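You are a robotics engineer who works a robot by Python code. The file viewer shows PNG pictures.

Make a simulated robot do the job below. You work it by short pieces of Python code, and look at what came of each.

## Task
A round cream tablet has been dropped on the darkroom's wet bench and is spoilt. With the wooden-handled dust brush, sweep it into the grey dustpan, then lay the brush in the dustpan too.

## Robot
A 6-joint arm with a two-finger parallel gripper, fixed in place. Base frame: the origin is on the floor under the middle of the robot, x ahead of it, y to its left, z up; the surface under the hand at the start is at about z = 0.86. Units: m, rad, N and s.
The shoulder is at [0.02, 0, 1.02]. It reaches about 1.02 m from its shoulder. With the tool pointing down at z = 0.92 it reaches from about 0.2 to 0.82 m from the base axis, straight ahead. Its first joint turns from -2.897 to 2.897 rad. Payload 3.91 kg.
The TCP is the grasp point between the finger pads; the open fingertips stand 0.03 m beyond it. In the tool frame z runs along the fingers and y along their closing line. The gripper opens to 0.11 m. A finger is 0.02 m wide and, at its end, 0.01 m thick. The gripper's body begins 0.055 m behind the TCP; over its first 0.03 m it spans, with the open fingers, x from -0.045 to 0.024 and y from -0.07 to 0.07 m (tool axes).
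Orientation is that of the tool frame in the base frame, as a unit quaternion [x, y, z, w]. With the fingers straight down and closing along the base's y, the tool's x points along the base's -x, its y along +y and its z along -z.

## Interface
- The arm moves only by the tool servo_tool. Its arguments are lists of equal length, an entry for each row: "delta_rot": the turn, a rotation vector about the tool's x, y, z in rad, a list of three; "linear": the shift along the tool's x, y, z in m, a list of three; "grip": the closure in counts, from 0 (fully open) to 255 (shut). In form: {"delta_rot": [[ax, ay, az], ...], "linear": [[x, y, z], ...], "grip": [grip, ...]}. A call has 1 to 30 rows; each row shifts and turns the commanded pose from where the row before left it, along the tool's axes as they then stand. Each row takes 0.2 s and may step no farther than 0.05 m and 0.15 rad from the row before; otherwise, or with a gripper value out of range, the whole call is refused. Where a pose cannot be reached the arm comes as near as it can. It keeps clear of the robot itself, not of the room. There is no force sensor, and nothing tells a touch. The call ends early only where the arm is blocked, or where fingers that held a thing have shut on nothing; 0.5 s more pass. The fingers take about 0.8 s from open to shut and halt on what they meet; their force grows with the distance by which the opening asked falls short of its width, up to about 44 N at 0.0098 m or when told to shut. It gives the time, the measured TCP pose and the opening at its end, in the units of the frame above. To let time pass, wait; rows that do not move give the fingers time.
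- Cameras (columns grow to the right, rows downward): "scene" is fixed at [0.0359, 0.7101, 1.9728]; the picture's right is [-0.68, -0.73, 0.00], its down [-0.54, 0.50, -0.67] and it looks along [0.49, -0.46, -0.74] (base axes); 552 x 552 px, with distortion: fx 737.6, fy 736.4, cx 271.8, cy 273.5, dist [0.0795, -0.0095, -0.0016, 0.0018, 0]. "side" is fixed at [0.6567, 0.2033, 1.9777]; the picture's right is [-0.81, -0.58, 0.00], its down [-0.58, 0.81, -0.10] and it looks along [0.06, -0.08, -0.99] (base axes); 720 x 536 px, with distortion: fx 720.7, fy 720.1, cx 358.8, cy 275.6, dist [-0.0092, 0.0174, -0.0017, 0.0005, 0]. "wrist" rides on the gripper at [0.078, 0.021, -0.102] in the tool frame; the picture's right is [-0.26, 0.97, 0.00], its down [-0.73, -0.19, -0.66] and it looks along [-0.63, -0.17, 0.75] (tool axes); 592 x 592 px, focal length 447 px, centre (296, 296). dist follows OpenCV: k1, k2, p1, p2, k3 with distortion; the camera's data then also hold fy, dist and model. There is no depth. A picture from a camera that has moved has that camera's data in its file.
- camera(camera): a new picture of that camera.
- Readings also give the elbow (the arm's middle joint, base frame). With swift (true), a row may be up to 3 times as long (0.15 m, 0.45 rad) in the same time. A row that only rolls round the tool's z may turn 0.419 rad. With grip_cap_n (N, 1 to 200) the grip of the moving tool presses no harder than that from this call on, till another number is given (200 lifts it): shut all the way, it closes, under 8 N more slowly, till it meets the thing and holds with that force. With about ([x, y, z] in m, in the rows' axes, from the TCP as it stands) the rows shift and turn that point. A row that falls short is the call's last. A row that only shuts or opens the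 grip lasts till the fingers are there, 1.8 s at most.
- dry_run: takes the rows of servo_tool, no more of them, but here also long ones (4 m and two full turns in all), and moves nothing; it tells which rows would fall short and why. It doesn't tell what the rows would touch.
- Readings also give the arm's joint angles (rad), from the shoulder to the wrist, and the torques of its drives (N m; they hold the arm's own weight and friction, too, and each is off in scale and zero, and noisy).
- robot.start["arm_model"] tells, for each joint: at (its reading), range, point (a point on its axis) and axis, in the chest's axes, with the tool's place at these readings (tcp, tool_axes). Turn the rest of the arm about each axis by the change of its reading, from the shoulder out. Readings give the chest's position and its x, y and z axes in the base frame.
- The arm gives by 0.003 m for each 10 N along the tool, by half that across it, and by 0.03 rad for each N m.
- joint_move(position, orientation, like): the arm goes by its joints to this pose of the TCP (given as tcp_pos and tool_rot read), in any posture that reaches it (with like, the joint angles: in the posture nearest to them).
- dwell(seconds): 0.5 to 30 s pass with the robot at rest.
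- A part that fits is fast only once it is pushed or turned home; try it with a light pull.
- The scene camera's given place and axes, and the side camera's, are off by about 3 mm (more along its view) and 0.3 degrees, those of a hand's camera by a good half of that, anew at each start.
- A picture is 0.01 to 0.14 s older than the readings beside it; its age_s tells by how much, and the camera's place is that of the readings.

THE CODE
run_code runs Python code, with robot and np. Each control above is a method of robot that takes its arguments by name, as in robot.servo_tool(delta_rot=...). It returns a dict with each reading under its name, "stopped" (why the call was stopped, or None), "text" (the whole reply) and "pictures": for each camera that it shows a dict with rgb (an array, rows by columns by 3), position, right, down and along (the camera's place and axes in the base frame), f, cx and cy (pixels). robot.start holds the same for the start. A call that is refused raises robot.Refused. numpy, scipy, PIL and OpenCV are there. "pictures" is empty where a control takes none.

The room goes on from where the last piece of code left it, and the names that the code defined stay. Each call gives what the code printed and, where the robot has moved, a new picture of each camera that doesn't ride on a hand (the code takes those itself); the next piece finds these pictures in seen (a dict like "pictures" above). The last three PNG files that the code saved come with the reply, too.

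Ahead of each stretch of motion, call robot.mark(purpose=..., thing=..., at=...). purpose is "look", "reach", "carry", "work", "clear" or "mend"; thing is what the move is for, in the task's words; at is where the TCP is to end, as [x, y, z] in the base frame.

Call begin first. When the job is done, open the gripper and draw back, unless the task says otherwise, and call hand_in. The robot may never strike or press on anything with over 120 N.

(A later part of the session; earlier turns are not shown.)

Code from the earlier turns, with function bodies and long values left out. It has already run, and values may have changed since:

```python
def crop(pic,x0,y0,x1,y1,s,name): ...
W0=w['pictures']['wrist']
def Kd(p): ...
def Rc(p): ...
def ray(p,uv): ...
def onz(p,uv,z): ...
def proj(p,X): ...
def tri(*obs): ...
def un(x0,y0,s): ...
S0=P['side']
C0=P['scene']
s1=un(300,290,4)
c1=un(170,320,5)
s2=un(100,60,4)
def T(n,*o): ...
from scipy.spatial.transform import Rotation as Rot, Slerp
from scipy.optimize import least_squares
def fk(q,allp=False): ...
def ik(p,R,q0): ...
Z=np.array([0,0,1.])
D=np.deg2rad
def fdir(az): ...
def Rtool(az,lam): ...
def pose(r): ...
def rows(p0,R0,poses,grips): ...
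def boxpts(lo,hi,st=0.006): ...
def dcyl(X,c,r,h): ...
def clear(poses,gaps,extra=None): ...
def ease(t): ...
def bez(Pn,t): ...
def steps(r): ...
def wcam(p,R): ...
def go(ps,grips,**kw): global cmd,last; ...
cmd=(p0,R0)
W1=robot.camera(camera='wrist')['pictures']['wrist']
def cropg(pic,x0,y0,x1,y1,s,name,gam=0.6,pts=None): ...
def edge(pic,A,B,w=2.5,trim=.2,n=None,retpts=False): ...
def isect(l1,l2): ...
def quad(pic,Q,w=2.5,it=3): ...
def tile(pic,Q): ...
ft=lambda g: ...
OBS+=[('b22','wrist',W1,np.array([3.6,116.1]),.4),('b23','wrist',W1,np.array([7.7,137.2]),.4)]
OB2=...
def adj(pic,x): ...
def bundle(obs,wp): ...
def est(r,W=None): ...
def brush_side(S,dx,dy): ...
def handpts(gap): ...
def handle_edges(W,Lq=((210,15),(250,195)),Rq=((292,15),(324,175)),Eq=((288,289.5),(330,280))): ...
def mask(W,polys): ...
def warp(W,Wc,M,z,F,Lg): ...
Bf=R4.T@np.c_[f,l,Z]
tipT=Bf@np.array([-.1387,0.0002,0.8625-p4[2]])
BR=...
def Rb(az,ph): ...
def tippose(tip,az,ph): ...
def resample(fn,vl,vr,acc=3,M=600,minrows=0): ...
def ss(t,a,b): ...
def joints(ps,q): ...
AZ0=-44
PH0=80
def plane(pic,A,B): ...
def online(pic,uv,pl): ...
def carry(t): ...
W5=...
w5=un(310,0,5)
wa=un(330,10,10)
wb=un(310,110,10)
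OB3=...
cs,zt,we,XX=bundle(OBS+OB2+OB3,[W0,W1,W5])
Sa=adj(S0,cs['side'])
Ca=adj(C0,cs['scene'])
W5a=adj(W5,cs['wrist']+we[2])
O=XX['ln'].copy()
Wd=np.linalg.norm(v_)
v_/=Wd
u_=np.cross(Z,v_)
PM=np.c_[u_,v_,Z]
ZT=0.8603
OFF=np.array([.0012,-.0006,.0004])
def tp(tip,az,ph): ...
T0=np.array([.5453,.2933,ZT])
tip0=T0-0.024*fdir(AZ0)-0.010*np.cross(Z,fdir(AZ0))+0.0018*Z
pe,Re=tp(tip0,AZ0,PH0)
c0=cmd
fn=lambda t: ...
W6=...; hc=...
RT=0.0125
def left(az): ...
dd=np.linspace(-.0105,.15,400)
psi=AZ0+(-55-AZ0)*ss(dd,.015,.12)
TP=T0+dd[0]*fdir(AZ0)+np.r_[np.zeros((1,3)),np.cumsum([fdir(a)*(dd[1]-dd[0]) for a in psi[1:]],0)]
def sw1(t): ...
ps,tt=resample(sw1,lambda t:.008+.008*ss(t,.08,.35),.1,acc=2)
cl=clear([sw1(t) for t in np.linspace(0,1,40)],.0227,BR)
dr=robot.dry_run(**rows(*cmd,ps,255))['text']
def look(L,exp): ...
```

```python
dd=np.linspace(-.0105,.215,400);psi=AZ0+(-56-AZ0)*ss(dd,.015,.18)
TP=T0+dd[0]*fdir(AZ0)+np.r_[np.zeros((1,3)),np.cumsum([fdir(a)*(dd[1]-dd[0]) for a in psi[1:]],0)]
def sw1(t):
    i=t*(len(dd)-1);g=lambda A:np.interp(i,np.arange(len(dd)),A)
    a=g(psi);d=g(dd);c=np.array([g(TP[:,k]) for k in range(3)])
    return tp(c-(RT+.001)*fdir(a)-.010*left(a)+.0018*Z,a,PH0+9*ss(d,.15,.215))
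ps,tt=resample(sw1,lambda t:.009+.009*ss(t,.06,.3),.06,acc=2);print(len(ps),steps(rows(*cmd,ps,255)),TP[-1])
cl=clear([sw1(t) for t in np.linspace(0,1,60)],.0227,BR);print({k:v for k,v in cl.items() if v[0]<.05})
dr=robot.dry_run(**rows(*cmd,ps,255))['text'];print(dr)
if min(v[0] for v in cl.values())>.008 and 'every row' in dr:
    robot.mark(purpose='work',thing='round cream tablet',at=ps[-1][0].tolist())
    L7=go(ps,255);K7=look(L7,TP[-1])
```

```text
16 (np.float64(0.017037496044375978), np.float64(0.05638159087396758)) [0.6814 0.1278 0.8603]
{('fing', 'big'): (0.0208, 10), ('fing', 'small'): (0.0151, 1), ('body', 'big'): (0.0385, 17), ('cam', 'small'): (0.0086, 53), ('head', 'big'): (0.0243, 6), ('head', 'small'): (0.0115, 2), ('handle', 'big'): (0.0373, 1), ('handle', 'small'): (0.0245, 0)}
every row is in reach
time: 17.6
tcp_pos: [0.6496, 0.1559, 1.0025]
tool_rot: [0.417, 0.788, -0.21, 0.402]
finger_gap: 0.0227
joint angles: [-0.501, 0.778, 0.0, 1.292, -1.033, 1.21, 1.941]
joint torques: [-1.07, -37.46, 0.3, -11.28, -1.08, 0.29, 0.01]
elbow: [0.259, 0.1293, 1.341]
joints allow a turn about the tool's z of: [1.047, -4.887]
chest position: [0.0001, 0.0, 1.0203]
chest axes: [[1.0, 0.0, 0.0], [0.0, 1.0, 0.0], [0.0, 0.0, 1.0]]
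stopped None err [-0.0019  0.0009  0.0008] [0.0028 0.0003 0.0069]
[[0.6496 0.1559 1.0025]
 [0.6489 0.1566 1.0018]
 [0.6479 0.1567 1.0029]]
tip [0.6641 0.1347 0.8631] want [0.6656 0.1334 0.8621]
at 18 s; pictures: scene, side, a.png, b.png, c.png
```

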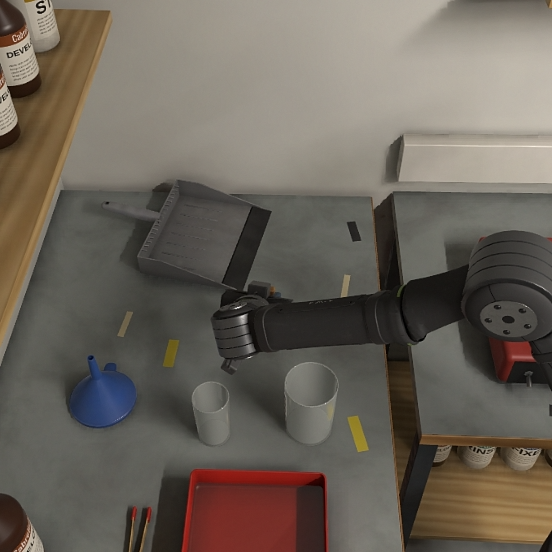

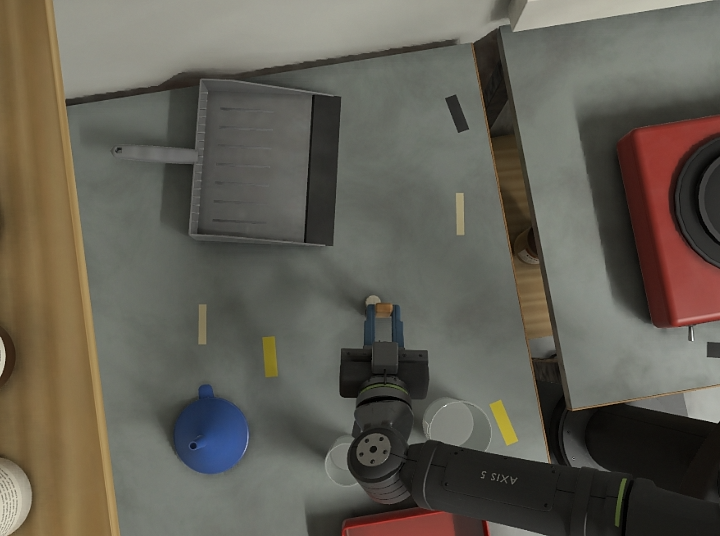

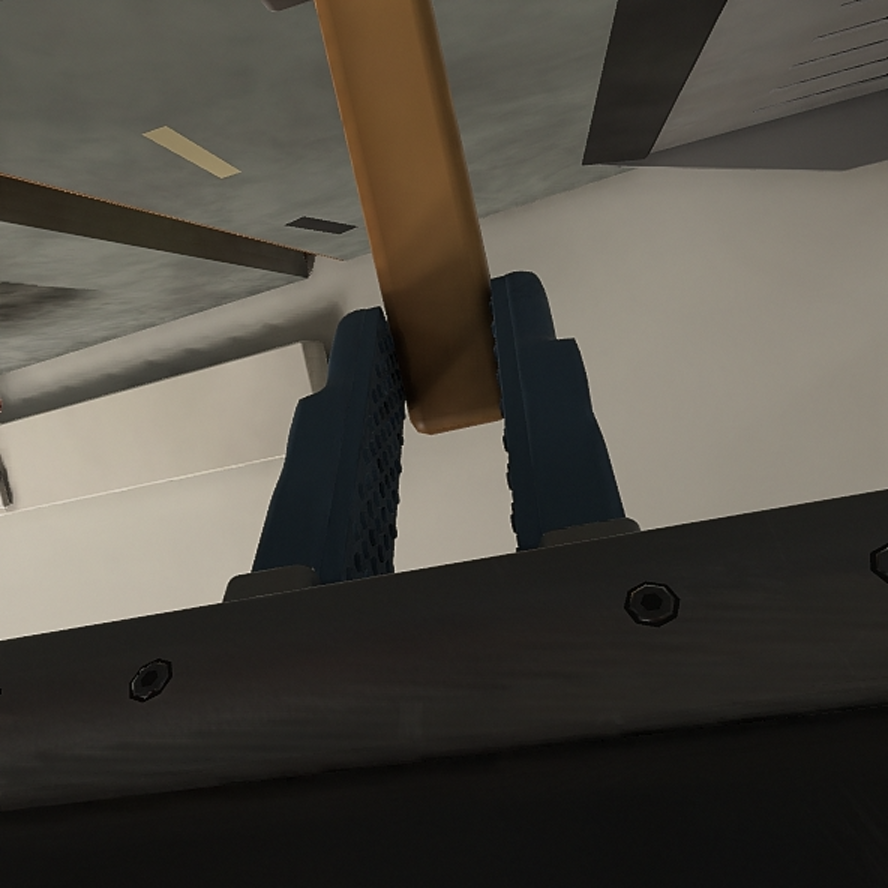

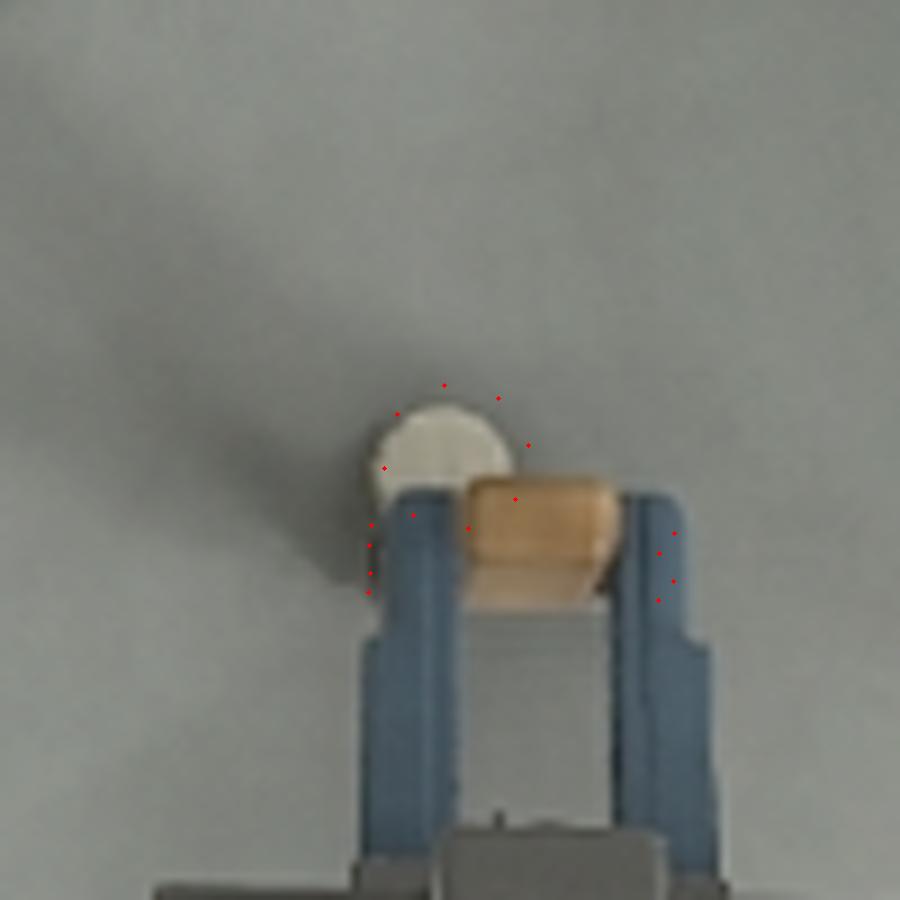

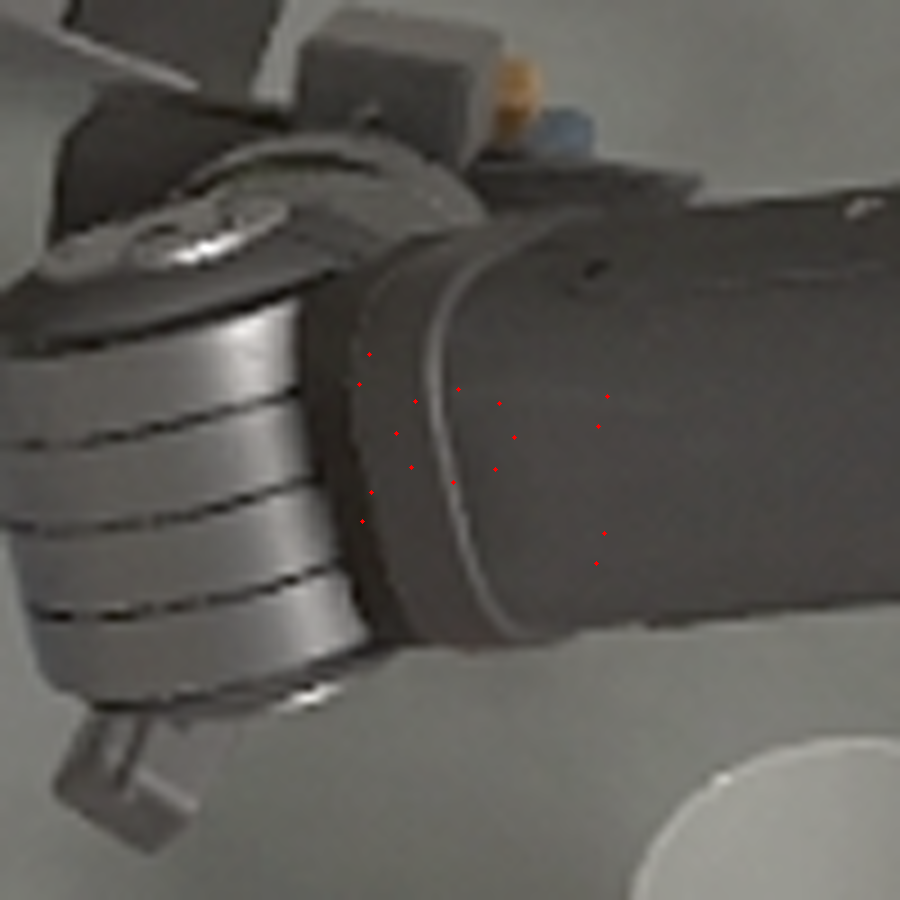

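```python
T1=onz(Sa,K7['us'](445,474),.8675);T1[2]=ZT
tipn=K7['E'][0]+K7['E'][1]@tipT
print(T1,(T1-O)@PM,'rel',(T1-tipn)@fdir(-56),(T1-tipn)@left(-56))
AZP=33.06
tipc=cmd[0]-OFF+cmd[1]@tipT;s0=(T1-tipn)@left(-56)
def build(Ls,Lt):
    dd=np.linspace(0,Ls+Lt,500);x=np.clip((dd-Ls)/Lt,0,1);psi=-56+(AZP+56)*(.5*x+.5*ease(x))
    Tc=tipc+RT*fdir(-56)+s0*left(-56);Tc[2]=ZT
    return dd,psi,Tc+np.r_[np.zeros((1,3)),np.cumsum([fdir(a)*(dd[1]-dd[0]) for a in psi[1:]],0)]
sol=least_squares(lambda x:((build(*x)[2][-1]-O)@PM)[:2]-[-.022,.072],[.11,.07]).x;print(sol)
dd,psi,TP=build(*sol)
def sw2(t):
    i=t*(len(dd)-1);g=lambda A:np.interp(i,np.arange(len(dd)),A)
    a=g(psi);c=np.array([g(TP[:,k]) for k in range(3)])
    s=s0-.003*ss(t,0,.6)-.75*RT*D(a+56)
    return tp(c-RT*fdir(a)-s*left(a)+.0018*Z,a,89)
ps,tt=resample(sw2,.018,.085,acc=2);print(len(ps),steps(rows(*cmd,ps,255)))
J=joints([cmd]+ps,np.array(L7['joint angles']));print(J)
mid=[fk((a_[:7]+2*b_[:7]+c_[:7])/4) for a_,b_,c_ in zip(J,J[1:],J[2:])];print([round(float((p+R@tipT)[2]),4) for p,R in mid])
print(robot.dry_run(**rows(*cmd,ps,255))['text'])
cl=clear(ps,.0227,BR);print({k:v for k,v in cl.items() if v[0]<.05})
```

```text
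[0.6812 0.1313 0.8603] [-0.067  -0.0867  0.    ] rel 0.012339230232464178 0.012316008829678315
[0.1151 0.0674]
26 (np.float64(0.017786860558673293), np.float64(0.08394546926756341))
[[-0.4977  0.784   0.      1.2833 -1.035   1.2148  1.9408  0.    ]
 [-0.4833  0.7859  0.      1.2798 -1.0389  1.2046  1.9325  0.    ]
 [-0.4546  0.7912  0.      1.2702 -1.046   1.185   1.9148  0.    ]
 [-0.4264  0.798   0.      1.2579 -1.052   1.1662  1.8961  0.    ]
 [-0.3984  0.806   0.      1.2433 -1.0571  1.1479  1.8765  0.    ]
 [-0.3709  0.8149  0.      1.2269 -1.0612  1.1301  1.8562  0.    ]
 [-0.3436  0.8244  0.      1.2094 -1.0644  1.1127  1.8353  0.    ]
 [-0.3166  0.8332  0.      1.1934 -1.0678  1.093   1.8137  0.    ]
 [-0.2984  0.8054  0.      1.2443 -1.101   1.0019  1.7883  0.    ]
 [-0.2796  0.7795  0.      1.2914 -1.1347  0.9113  1.7633  0.    ]
 [-0.2594  0.7559  0.      1.3341 -1.1689  0.8205  1.7376  0.    ]
 [-0.2373  0.7349  0.      1.3719 -1.203   0.7294  1.7106  0.    ]
 [-0.2134  0.7165  0.      1.4047 -1.2364  0.6378  1.6818  0.    ]
 [-0.1877  0.701   0.      1.4321 -1.2679  0.5456  1.6499  0.    ]
 [-0.1604  0.6886  0.      1.4541 -1.2953  0.453   1.6131  0.    ]
 [-0.1318  0.6794  0.      1.4703 -1.3147  0.3601  1.5675  0.    ]
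 [-0.1023  0.6735  0.      1.4807 -1.3165  0.2672  1.5039  0.    ]
 [-0.0723  0.671   0.      1.485  -1.2718  0.1751  1.3938  0.    ]
 [-0.0421  0.672   0.      1.4833 -1.0373  0.0874  1.094   0.    ]
 [-0.0126  0.6766  0.      1.4754  0.3468  0.0489 -0.3548  0.    ]
 [ 0.0162  0.6846  0.      1.4611  1.0907  0.1217 -1.1625  0.    ]
 [ 0.0438  0.6962  0.      1.4406  1.2104  0.2114 -1.3448  0.    ]
 [ 0.0696  0.7114  0.      1.4138  1.2317  0.3028 -1.427   0.    ]
 [ 0.0933  0.73    0.      1.3805  1.2231  0.3942 -1.4774  0.    ]
 [ 0.1143  0.7523  0.      1.3405  1.2022  0.4852 -1.5131  0.    ]
 [ 0.1321  0.7787  0.      1.2929  1.1752  0.5753 -1.5393  0.    ]
 [ 0.1393  0.7939  0.      1.2652  1.16    0.6198 -1.5491  0.    ]]
[0.8625, 0.8625, 0.8625, 0.8625, 0.8625, 0.8625, 0.8625, 0.8626, 0.8626, 0.8626, 0.8626, 0.8625, 0.8625, 0.8624, 0.8623, 0.862, 0.861, 0.8572, 0.8571, 0.859, 0.8617, 0.8622, 0.8624, 0.8625, 0.8626]
would fall short: row 20, 21, 22, 23 (row 20: the arm can't take that pose from this posture; short by 0.003 m and 0.07 rad; another posture of the arm reaches the last pose)
{('cam', 'small'): (0.0184, 0)}
at 18 s; pictures: scene, side
```

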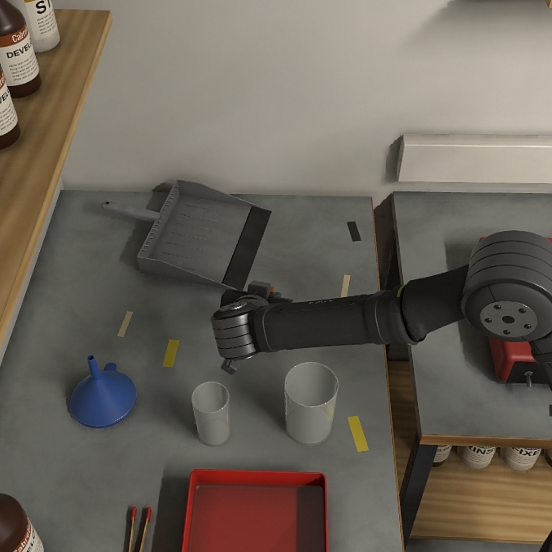

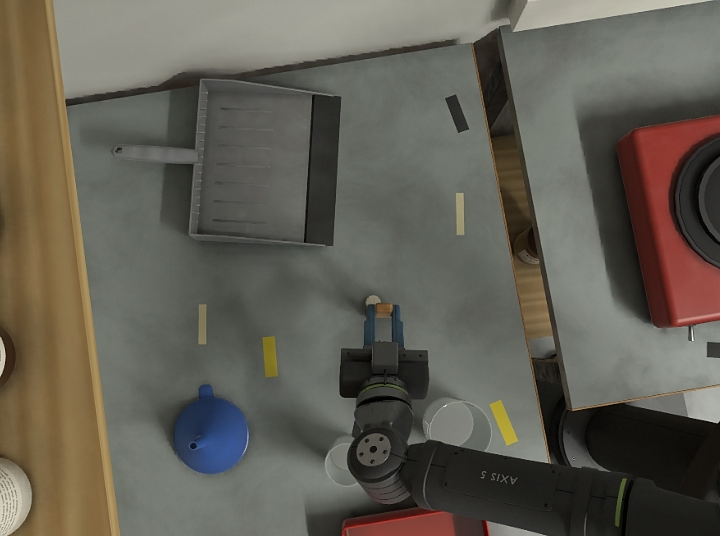

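```python
def sw2(t):
    i=t*(len(dd)-1);g=lambda A:np.interp(i,np.arange(len(dd)),A)
    a=g(psi);c=np.array([g(TP[:,k]) for k in range(3)])
    s=s0-.003*ss(t,0,.6)-.75*RT*D(a+56)
    ph=89-19*ss(a,-56,-8)+16*ss(a,4,42)/ss(AZP,4,42)
    return tp(c-(RT+.005/np.tan(D(ph)))*fdir(a)-s*left(a)+.0020*Z,a,ph)
def resample_j(fn,vl,vr,vq,q,acc=2,M=300):
    ts=np.linspace(0,1,M+1);Ps=[fn(t) for t in ts];J=joints(Ps,q)[:,:7]
    vl_=vl if callable(vl) else (lambda t:vl)
    c=np.array([((np.linalg.norm(b[0]-a[0])/vl_(t))**4+(Rot.from_matrix(a[1].T@b[1]).magnitude()/vr)**4+(dq/vq)**4)**.25 for t,a,b,dq in zip(ts,Ps[:-1],Ps[1:],np.abs(np.diff(J,axis=0)).max(1))])
    s=np.r_[0,np.cumsum(c+1e-9)];n=1
    while True:
        v=np.minimum(1,np.minimum(np.arange(1,n+1),np.arange(n,0,-1))/acc)
        if v.sum()>=s[-1]: break
        n+=1
    tt=np.interp(np.cumsum(v)/v.sum()*s[-1],s,ts);return [fn(t) for t in tt],tt
q7=np.array(L7['joint angles'])
ps,tt=resample_j(sw2,.018,.085,.14,q7);print(len(ps),steps(rows(*cmd,ps,255)))
J=joints([cmd]+ps,q7);print(J[::2])
mid=[fk((a_[:7]+2*b_[:7]+c_[:7])/4) for a_,b_,c_ in zip(J,J[1:],J[2:])];print([round(float((p+R@tipT)[2]),4) for p,R in mid])
print(robot.dry_run(**rows(*cmd,ps[:30],255))['text'])
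print('max u of head',max((((BR['head']@R.T+p)-O)@u_).max() for p,R in ps))
```

```text
35 (np.float64(0.017593259093764208), np.float64(0.07857673209564145))
[[-0.4977  0.784   0.      1.2833 -1.035   1.2148  1.9408  0.    ]
 [-0.4553  0.7908  0.      1.2703 -1.0457  1.1856  1.9148  0.    ]
 [-0.3997  0.8054  0.      1.2438 -1.0567  1.1489  1.877   0.    ]
 [-0.3454  0.8236  0.      1.2105 -1.0641  1.114   1.8363  0.    ]
 [-0.298   0.8083  0.      1.2343 -1.0861  1.012   1.7813  0.    ]
 [-0.2459  0.7661  0.      1.2833 -1.0554  0.8449  1.6444  0.    ]
 [-0.1921  0.7475  0.      1.2832 -0.9371  0.7212  1.4298  0.    ]
 [-0.1476  0.7474  0.      1.2562 -0.7719  0.6523  1.1822  0.    ]
 [-0.1113  0.7582  0.      1.2165 -0.5914  0.6246  0.9254  0.    ]
 [-0.0805  0.7755  0.      1.1704 -0.4132  0.6242  0.6685  0.    ]
 [-0.0543  0.7933  0.      1.1294 -0.2499  0.6318  0.4171  0.    ]
 [-0.0322  0.8014  0.      1.1136 -0.1027  0.6195  0.1732  0.    ]
 [-0.0115  0.8112  0.      1.0962  0.0458  0.623  -0.0708  0.    ]
 [ 0.0093  0.8111  0.      1.1033  0.2     0.609  -0.3158  0.    ]
 [ 0.0324  0.7972  0.      1.1451  0.3815  0.5658 -0.5707  0.    ]
 [ 0.0572  0.7869  0.      1.1852  0.5834  0.5414 -0.8331  0.    ]
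 [ 0.0844  0.7845  0.      1.2145  0.7906  0.5502 -1.0969  0.    ]
 [ 0.1163  0.7956  0.      1.2247  0.9838  0.6053 -1.353   0.    ]]
[0.8626, 0.8627, 0.8627, 0.8627, 0.8627, 0.8627, 0.8627, 0.8626, 0.8624, 0.8623, 0.8622, 0.8622, 0.8623, 0.8624, 0.8624, 0.8625, 0.8625, 0.8625, 0.8625, 0.8626, 0.8626, 0.8626, 0.8626, 0.8626, 0.8626, 0.8625, 0.8625, 0.8625, 0.8625, 0.8625, 0.8624, 0.8624, 0.8623, 0.8624]
every row is in reach
max u of head -0.03052531744584948
at 18 s; pictures: scene, side
```

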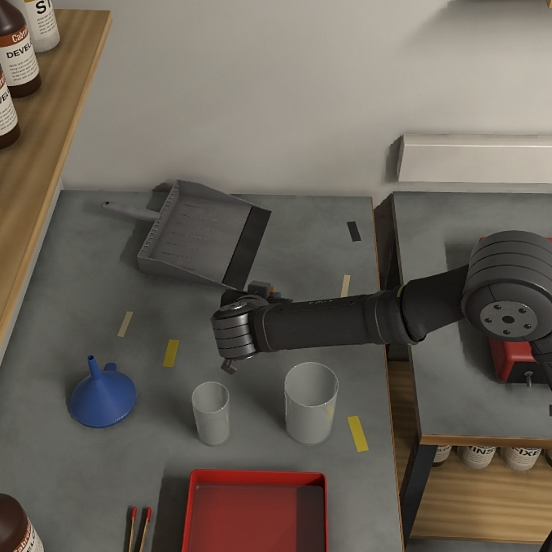

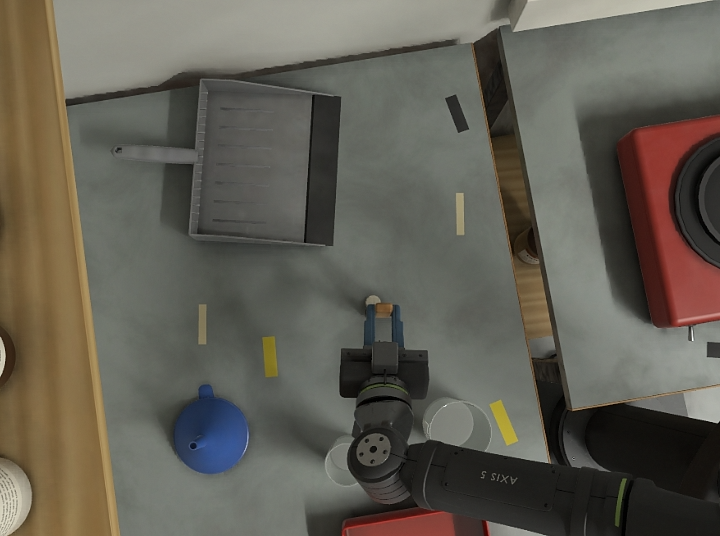

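```python
ps,tt=resample_j(sw2,.02,.09,.175,q7);print(len(ps),steps(rows(*cmd,ps,255)))
dr=robot.dry_run(**rows(*cmd,ps,255))['text'];print(dr)
if 'every row' in dr:
    robot.mark(purpose='work',thing='round cream tablet',at=ps[-1][0].tolist())
    L8=go(ps,255);K8=look(L8,TP[-1])
```

```text
30 (np.float64(0.019854130842831236), np.float64(0.0863297374896796))
every row is in reach
time: 24.2
tcp_pos: [0.7762, 0.0108, 1.0034]
tool_rot: [-0.256, 0.864, 0.125, 0.414]
finger_gap: 0.0227
joint angles: [0.124, 0.801, 0.0, 1.223, 1.033, 0.63, -1.419]
joint torques: [-0.09, -39.2, 0.48, -12.06, 0.75, -0.16, -0.03]
elbow: [0.2985, -0.0344, 1.3331]
joints allow a turn about the tool's z of: [4.363, -1.571]
chest position: [0.0001, 0.0, 1.0203]
chest axes: [[1.0, 0.0, 0.0], [0.0, 1.0, 0.0], [0.0, 0.0, 1.0]]
stopped None err [-0.0004  0.002   0.0003] [ 0.0028 -0.0024  0.002 ]
[[0.7762 0.0108 1.0034]
 [0.7762 0.0102 1.0039]
 [0.7764 0.0096 1.0042]]
tip [0.793  0.0215 0.8635] want [0.7918 0.0203 0.8623]
at 24 s; pictures: scene, side, a.png, b.png, c.png
```

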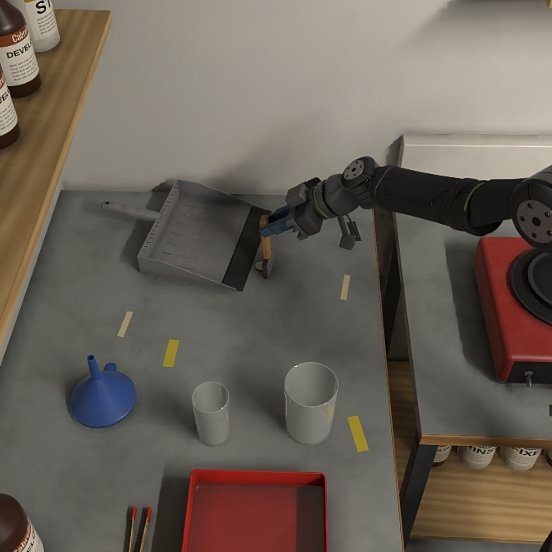

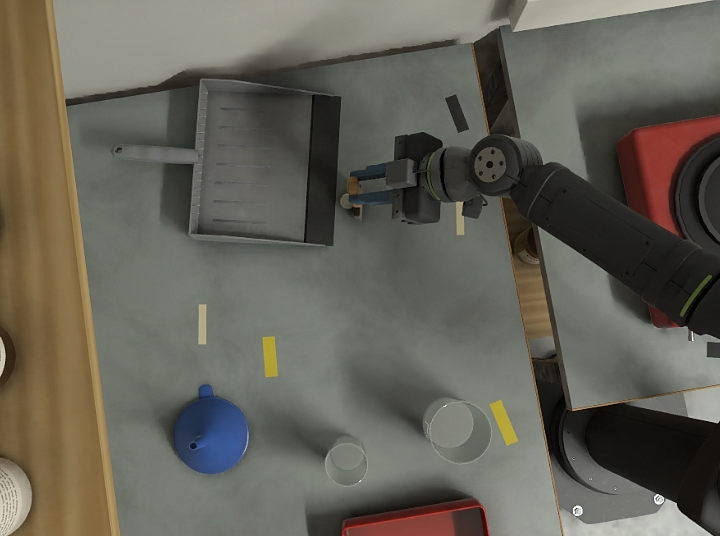

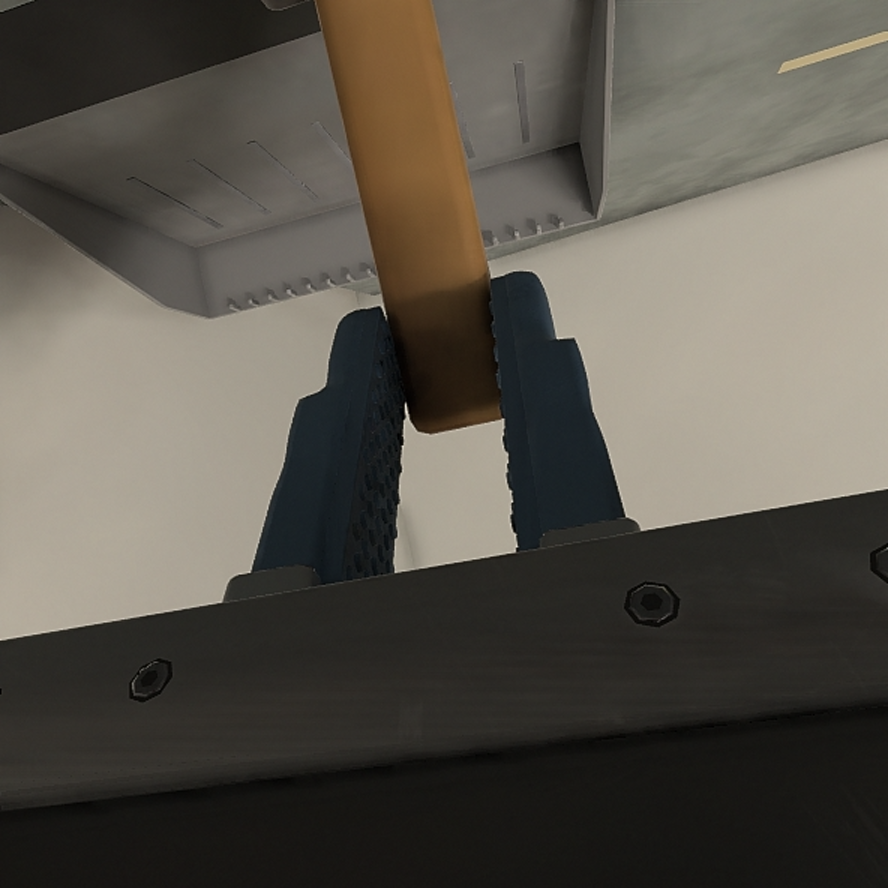

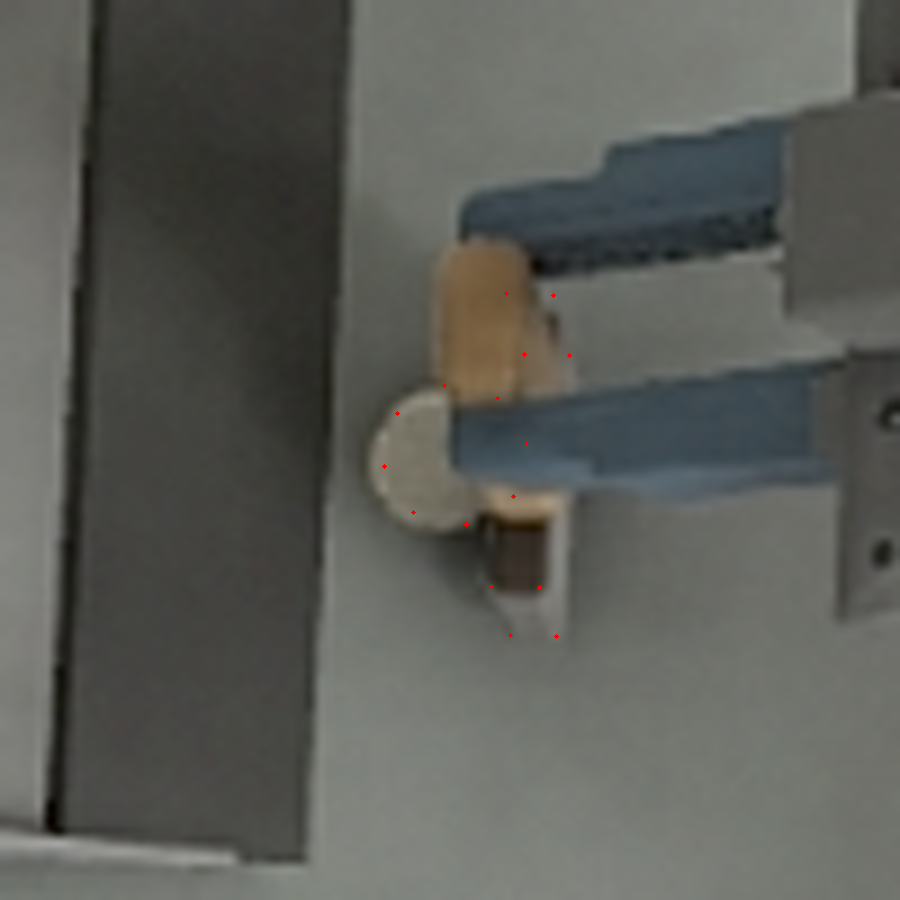

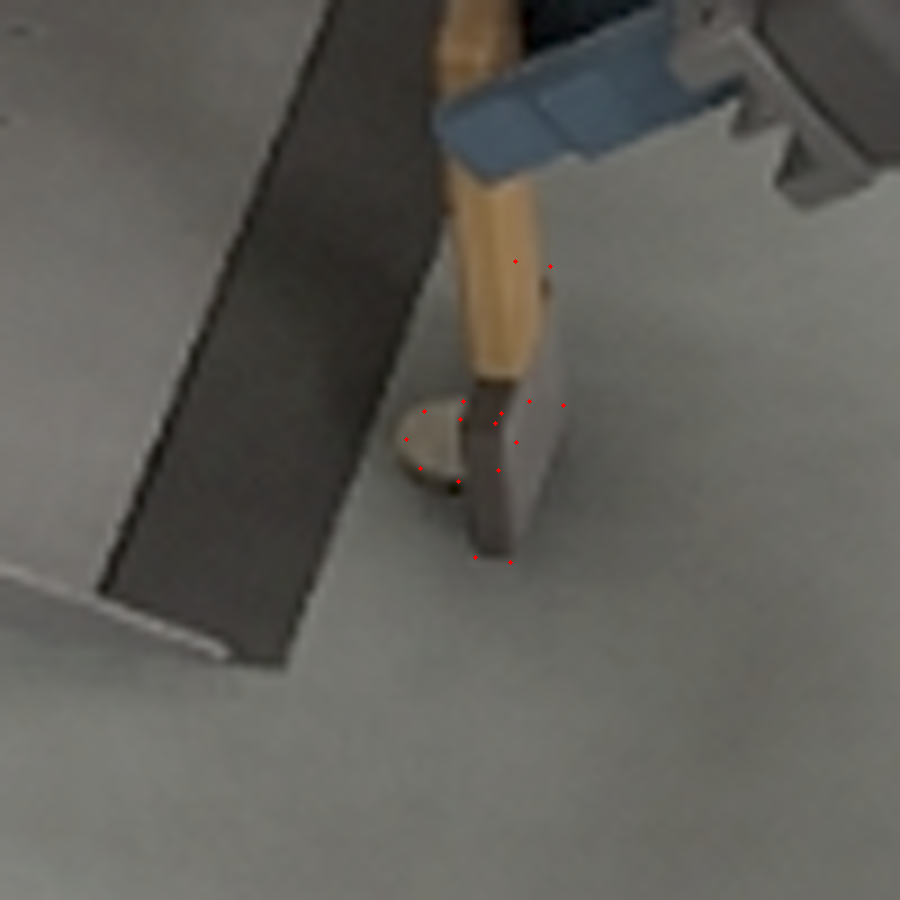

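```python
W7=K7['W'];cropg(W7,375,70,515,130,9,'a.png',.6)
cropg(W0,405,170,455,220,16,'b.png',1.0)
W7a=adj(wcam(*K7['E']),cs['wrist']);print(proj(W7a,XX['lf']))
for z in(.009,):print(proj(W7a,[O+Wd*v_,O+(Wd-.002)*v_+.044*u_+z*Z,O+(Wd-.002)*v_+.046*u_+.004*Z]))
cropg(W6,350,155,430,205,12,'c.png',.6)
```

```text
[[387.3308 109.8777]]
[[387.1423 108.9295]
 [431.5545 105.8249]
 [432.5851 100.4481]]
at 24 s; pictures: a.png, b.png, c.png
```

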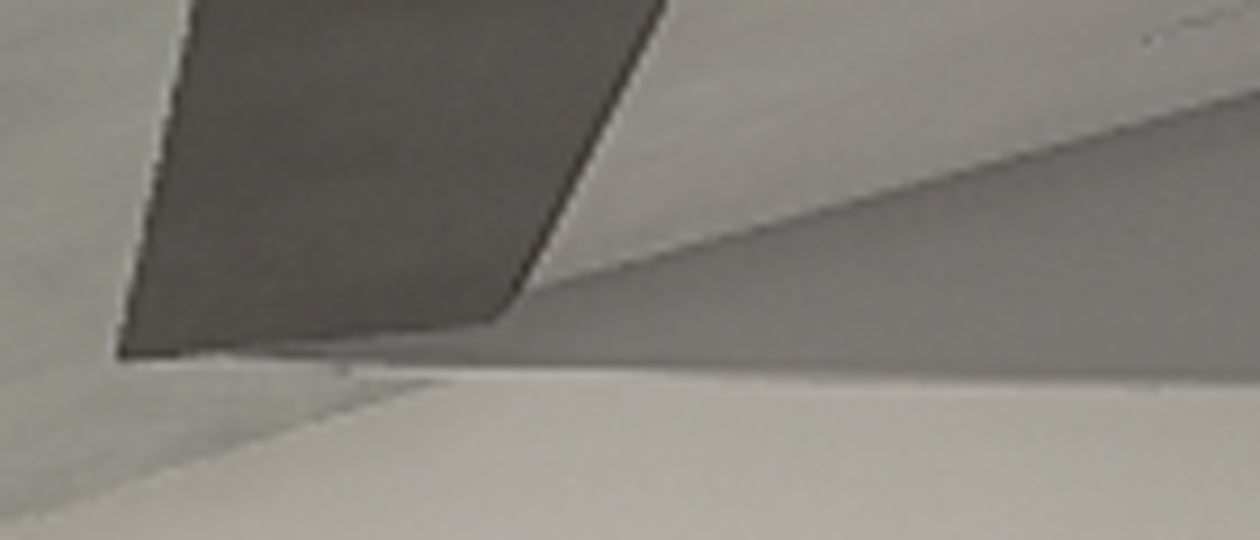

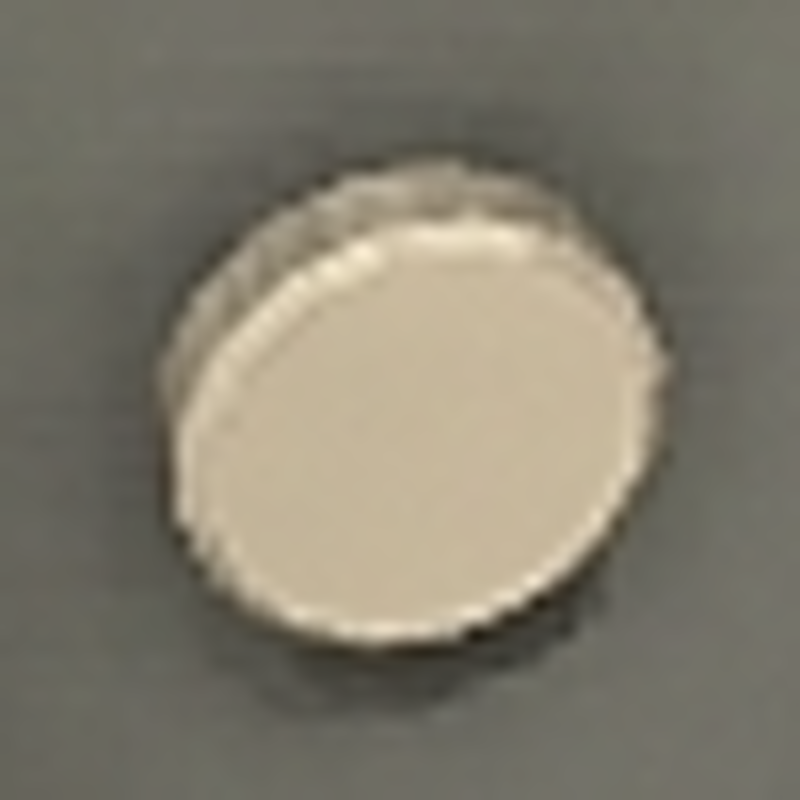

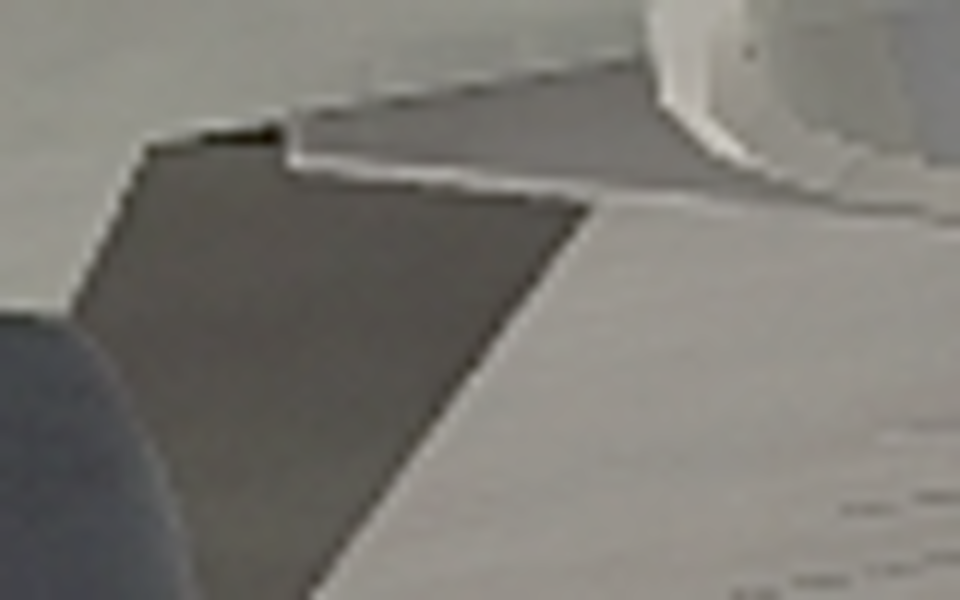

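```python
w7=un(375,70,9)
for n,uv,vv in(('front',w7(116,360),Wd),('ramp',w7(300,342),Wd-.0025),('ridge',w7(495,322),Wd-.0025),('foot',w7(525,293),Wd-.0025),('floor',w7(900,190),Wd-.0025),('floor2',w7(1258,90),Wd-.0025)):
    print(n,(online(W7a,uv,(v_,O+vv*v_))-O)@PM)
wt=un(405,170,16);W0a=adj(W0,cs['wrist']+we[0])
o,v=ray(W0a,wt(420,430));print('view angle',np.degrees(np.arccos(-v[2])),'mm/px',(XX['tab']-o)@W0a['along']/447.1*1000)
c_=onz(W0a,wt(422,440),.868);h=v.copy();h[2]=0;h/=np.linalg.norm(h)
for uv in((345,275),(330,245),(305,195)): print(online(W0a,wt(*uv),(h,c_-.012*h))-c_)
T2=onz(Sa,K8['us'](441,460),.8675);tipn=K8['E'][0]+K8['E'][1]@tipT;print((T2-O)@PM,(tipn-O)@PM)
print('tip corners',tri((Sa,K8['us'](510,636)),(Ca,K8['uc'](472,553))),tri((Sa,K8['us'](567,638)),(Ca,K8['uc'](513,559))),(hc@K8['E'][1].T+K8['E'][0])[2:4])
```

```text
front [0.0002 0.2413 0.0007]
ramp [0.0205 0.2388 0.0047]
ridge [0.042  0.2388 0.0081]
foot [0.0459 0.2388 0.0058]
floor [0.0878 0.2388 0.0053]
floor2 [0.1267 0.2388 0.0047]
view angle 32.54854866261745 mm/px 0.7989144054312165
[-0.0115 -0.0034  0.0023]
[-0.0115 -0.0035 -0.0009]
[-0.0115 -0.0036 -0.0063]
[-0.0196  0.0709  0.0072] [-0.0331  0.0663  0.0032]
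tip corners (array([0.7792, 0.0432, 0.8657]), [0.0002513436362983204, 0.000251343636298395]) (array([0.771 , 0.0379, 0.8664]), [0.0004662671019802632, 0.00046626710198004927]) [[0.7793 0.0425 0.8635]
 [0.7726 0.0381 0.8641]]
at 24 s; pictures: none, as the robot has not moved
```

```python
tc=((cmd[0]-OFF+cmd[1]@tipT)-O)@PM;print(tc)
def hz(u): return np.interp(u,[tc[0],-.025,-.003,.040,.054,.072,.2],[tc[2],.001,.001,.0089,.0089,.0064,.0062])
def sw3(u):
    return tp(O+PM@[u,tc[1]+.002*ss(u,tc[0],.1),hz(u)],AZP,86+5*ss(u,tc[0],-.008)-9*ss(u,.02,.08))
us=[tc[0]+.006,tc[0]+.015,tc[0]+.023,-.007]
ps=[sw3(u) for u in us];print(steps(rows(*cmd,ps,255)));print(joints(ps+[sw3(u) for u in(.02,.05,.08,.125)],np.array(L8['joint angles'])))
dr=robot.dry_run(**rows(*cmd,ps,255))['text'];print(dr)
if 'every row' in dr:
    robot.mark(purpose='work',thing='round cream tablet',at=sw3(.12)[0].tolist())
    L9=go(ps,255);K9=look(L9,O+PM@[.007,.071,.001])
    def panpos(S): return [np.round(edge(S,*e,3,.1)[0],2) for e in((s2(965,147),s2(953,360)),(s2(403,77),s2(388,300)),(s2(860,143),s2(965,147)))]
    print(panpos(S0),panpos(K9['S']))
```

```text
[-0.0348  0.0667  0.002 ]
(np.float64(0.004517226109470984), np.float64(0.040151316242680105))
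[[ 0.1221  0.8107  0.      1.2134  1.0439  0.6253 -1.4262  0.    ]
 [ 0.1237  0.8181  0.      1.2229  1.1339  0.6148 -1.5091  0.    ]
 [ 0.1238  0.826   0.      1.2262  1.2028  0.6096 -1.5715  0.    ]
 [ 0.1202  0.833   0.      1.2161  1.2072  0.6078 -1.5714  0.    ]
 [ 0.0943  0.8727  0.      1.1302  1.144   0.604  -1.4808  0.    ]
 [ 0.0498  0.9457  0.      0.9422  0.8643  0.6502 -1.1709  0.    ]
 [ 0.0093  1.0514  0.      0.7139  0.6355  0.7534 -0.9157  0.    ]
 [-0.0227  1.1833  0.      0.4596  0.5469  0.8373 -0.7834  0.    ]]
every row is in reach
time: 25.5
tcp_pos: [0.7889, 0.0183, 0.9997]
tool_rot: [-0.251, 0.847, 0.136, 0.448]
finger_gap: 0.0227
joint angles: [0.119, 0.833, 0.0, 1.215, 1.201, 0.611, -1.564]
joint torques: [-0.28, -38.47, 0.32, -11.77, 0.88, -0.02, -0.05]
elbow: [0.3079, -0.0336, 1.3271]
joints allow a turn about the tool's z of: [4.538, -1.396]
chest position: [0.0001, 0.0, 1.0203]
chest axes: [[1.0, 0.0, 0.0], [0.0, 1.0, 0.0], [0.0, 0.0, 1.0]]
stopped None err [-0.001   0.0012 -0.0002] [-0.0001  0.0047  0.0028]
[[0.7889 0.0183 0.9997]
 [0.7895 0.0184 0.9998]
 [0.79   0.0181 0.9998]]
tip [0.8154 0.0359 0.8615] want [0.8153 0.0353 0.8613]
[array([339.28, 122.99]), array([197.36, 106.67]), array([327.78,  95.16])] [array([339.27, 122.99]), array([199.15, 106.79]), array([327.73,  96.41])]
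at 26 s; pictures: scene, side, a.png, b.png, c.png
```

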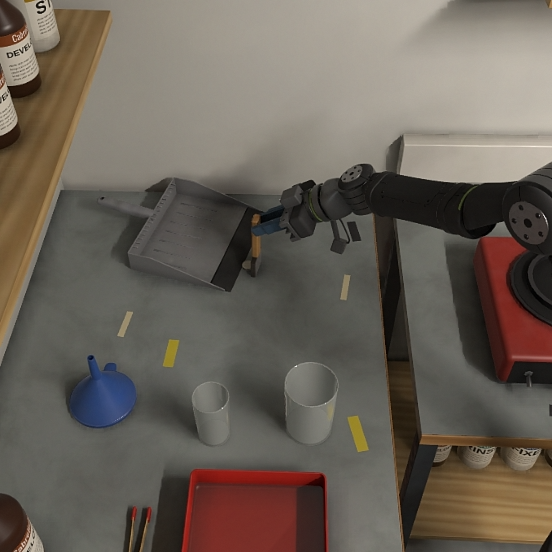

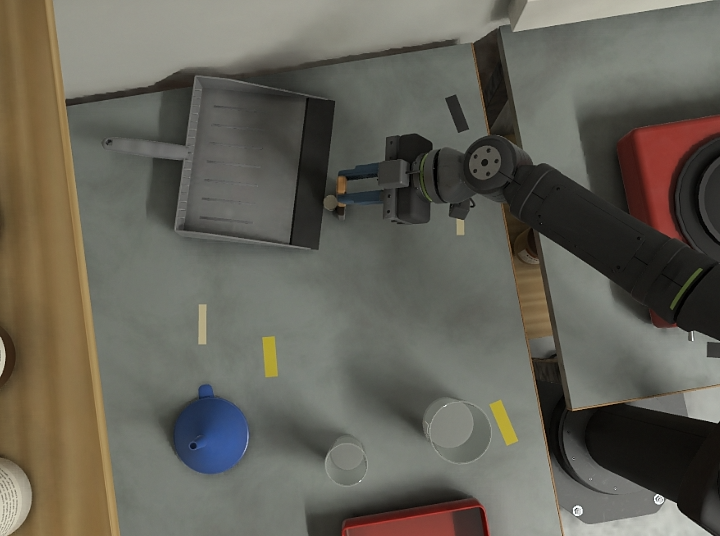

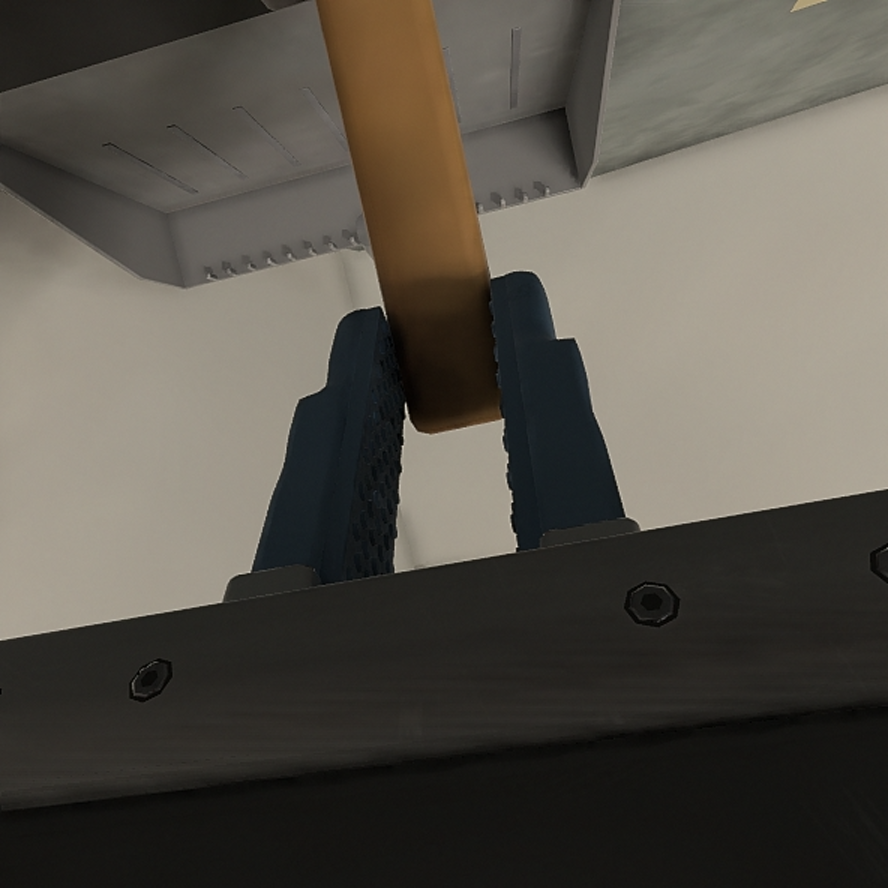

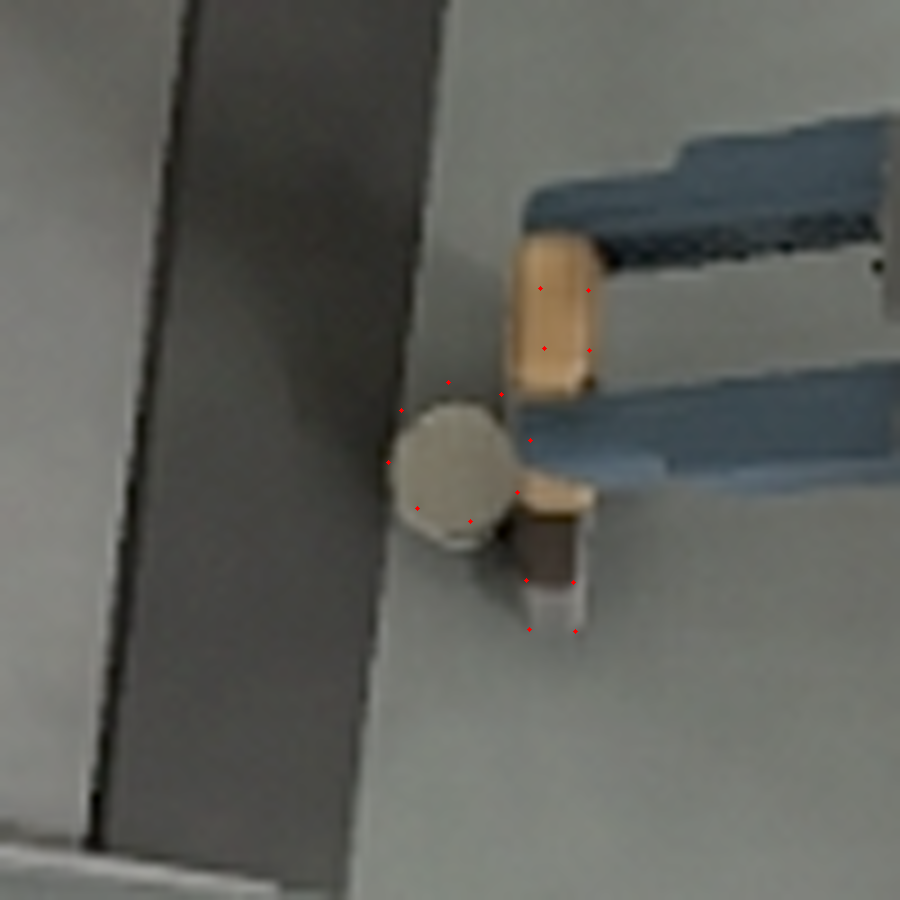

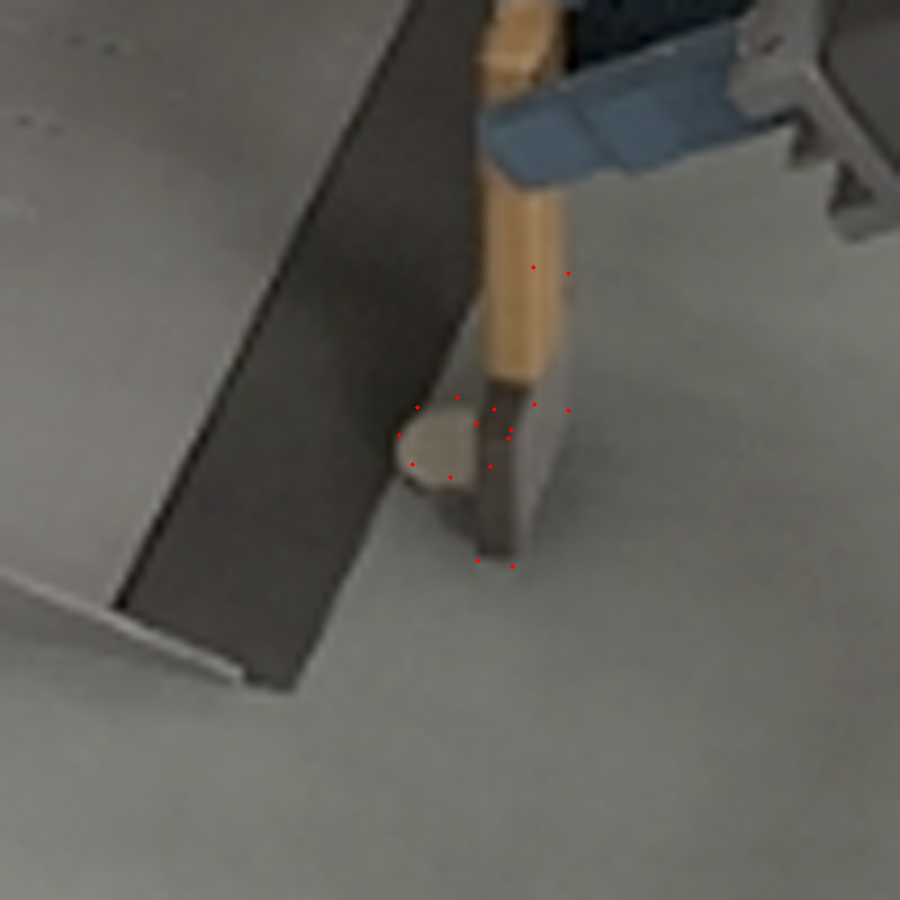

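```python
S9=K9['S'];C9=K9['C']
cropg(S9,160,60,380,260,5,'a.png',.8)
cropg(C9,90,165,290,305,5,'b.png',.8)
cropg(S9,312,186,352,226,22,'c.png',.8)
def refine(S,A,B,ws=(4,3,2.5)):
    A=np.array(A,float);B=np.array(B,float)
    for w_ in ws:
        m,d=edge(S,A,B,w_,.05);A=m+d*((A-m)@d);B=m+d*((B-m)@d)
    return A,B
def lipline(S,segs):
    pts=np.vstack([edge(S,*refine(S,*s),2.5,.05,retpts=True) for s in segs]);X=(np.array([onz(Sa,u,.8612) for u in pts])-O)@PM
    return np.polyfit(X[:,1],X[:,0],1)
k0=lipline(S0,[((341,102),(337,180)),((335,215),(333,240))]);k9=lipline(S9,[((334,105),(326,180)),((321.5,220),(319,244))])
print(k0,k9,np.degrees(k9[0]-k0[0]))
def disc(S,c,angs,r=7.9):
    c=np.array(c,float)
    for _ in range(4):
        pts=[]
        for a in D(np.array(angs)):
            n=np.array([np.cos(a),np.sin(a)]);t=np.array([-n[1],n[0]]);pts.append(edge(S,c+r*n-.5*t,c+r*n+.5*t,2,0,2,True).mean(0))
        pts=np.array(pts);x=least_squares(lambda x:np.linalg.norm(pts-x[:2],axis=1)-x[2],[*c,r],loss='soft_l1',f_scale=.2).x;c=x[:2];r=x[2]
    return c,r
print(disc(S0,s1(335,604),range(0,360,15)))
c9,r9=disc(S9,K9['us'](455,471),range(110,300,10));X=(onz(Sa,c9,.8686)-O)@PM;print(c9,r9,X,np.polyval(k9,X[1])-X[0],(K9['E'][0]+K9['E'][1]@tipT-O)@PM)
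print(np.array(handle_edges(K9['W']))-np.array(handle_edges(K8['W'])))
```

```text
[-0.0012  0.0003] [-0.0578  0.0225] -3.2431037047170315
(array([383.2616, 440.7446]), np.float64(7.61263688866304))
[330.5336 202.245 ] 7.742923688562477 [0.0069 0.0669 0.0083] 0.011789322597661633 [-0.0065  0.0665  0.0012]
[[[ 0.0708 -0.0089]
  [-0.0649  0.0229]]

 [[ 0.0404 -0.0088]
  [ 0.1002 -0.0214]]

 [[-0.0196 -0.0689]
  [-0.047  -0.2158]]]
at 26 s; pictures: a.png, b.png, c.png
```

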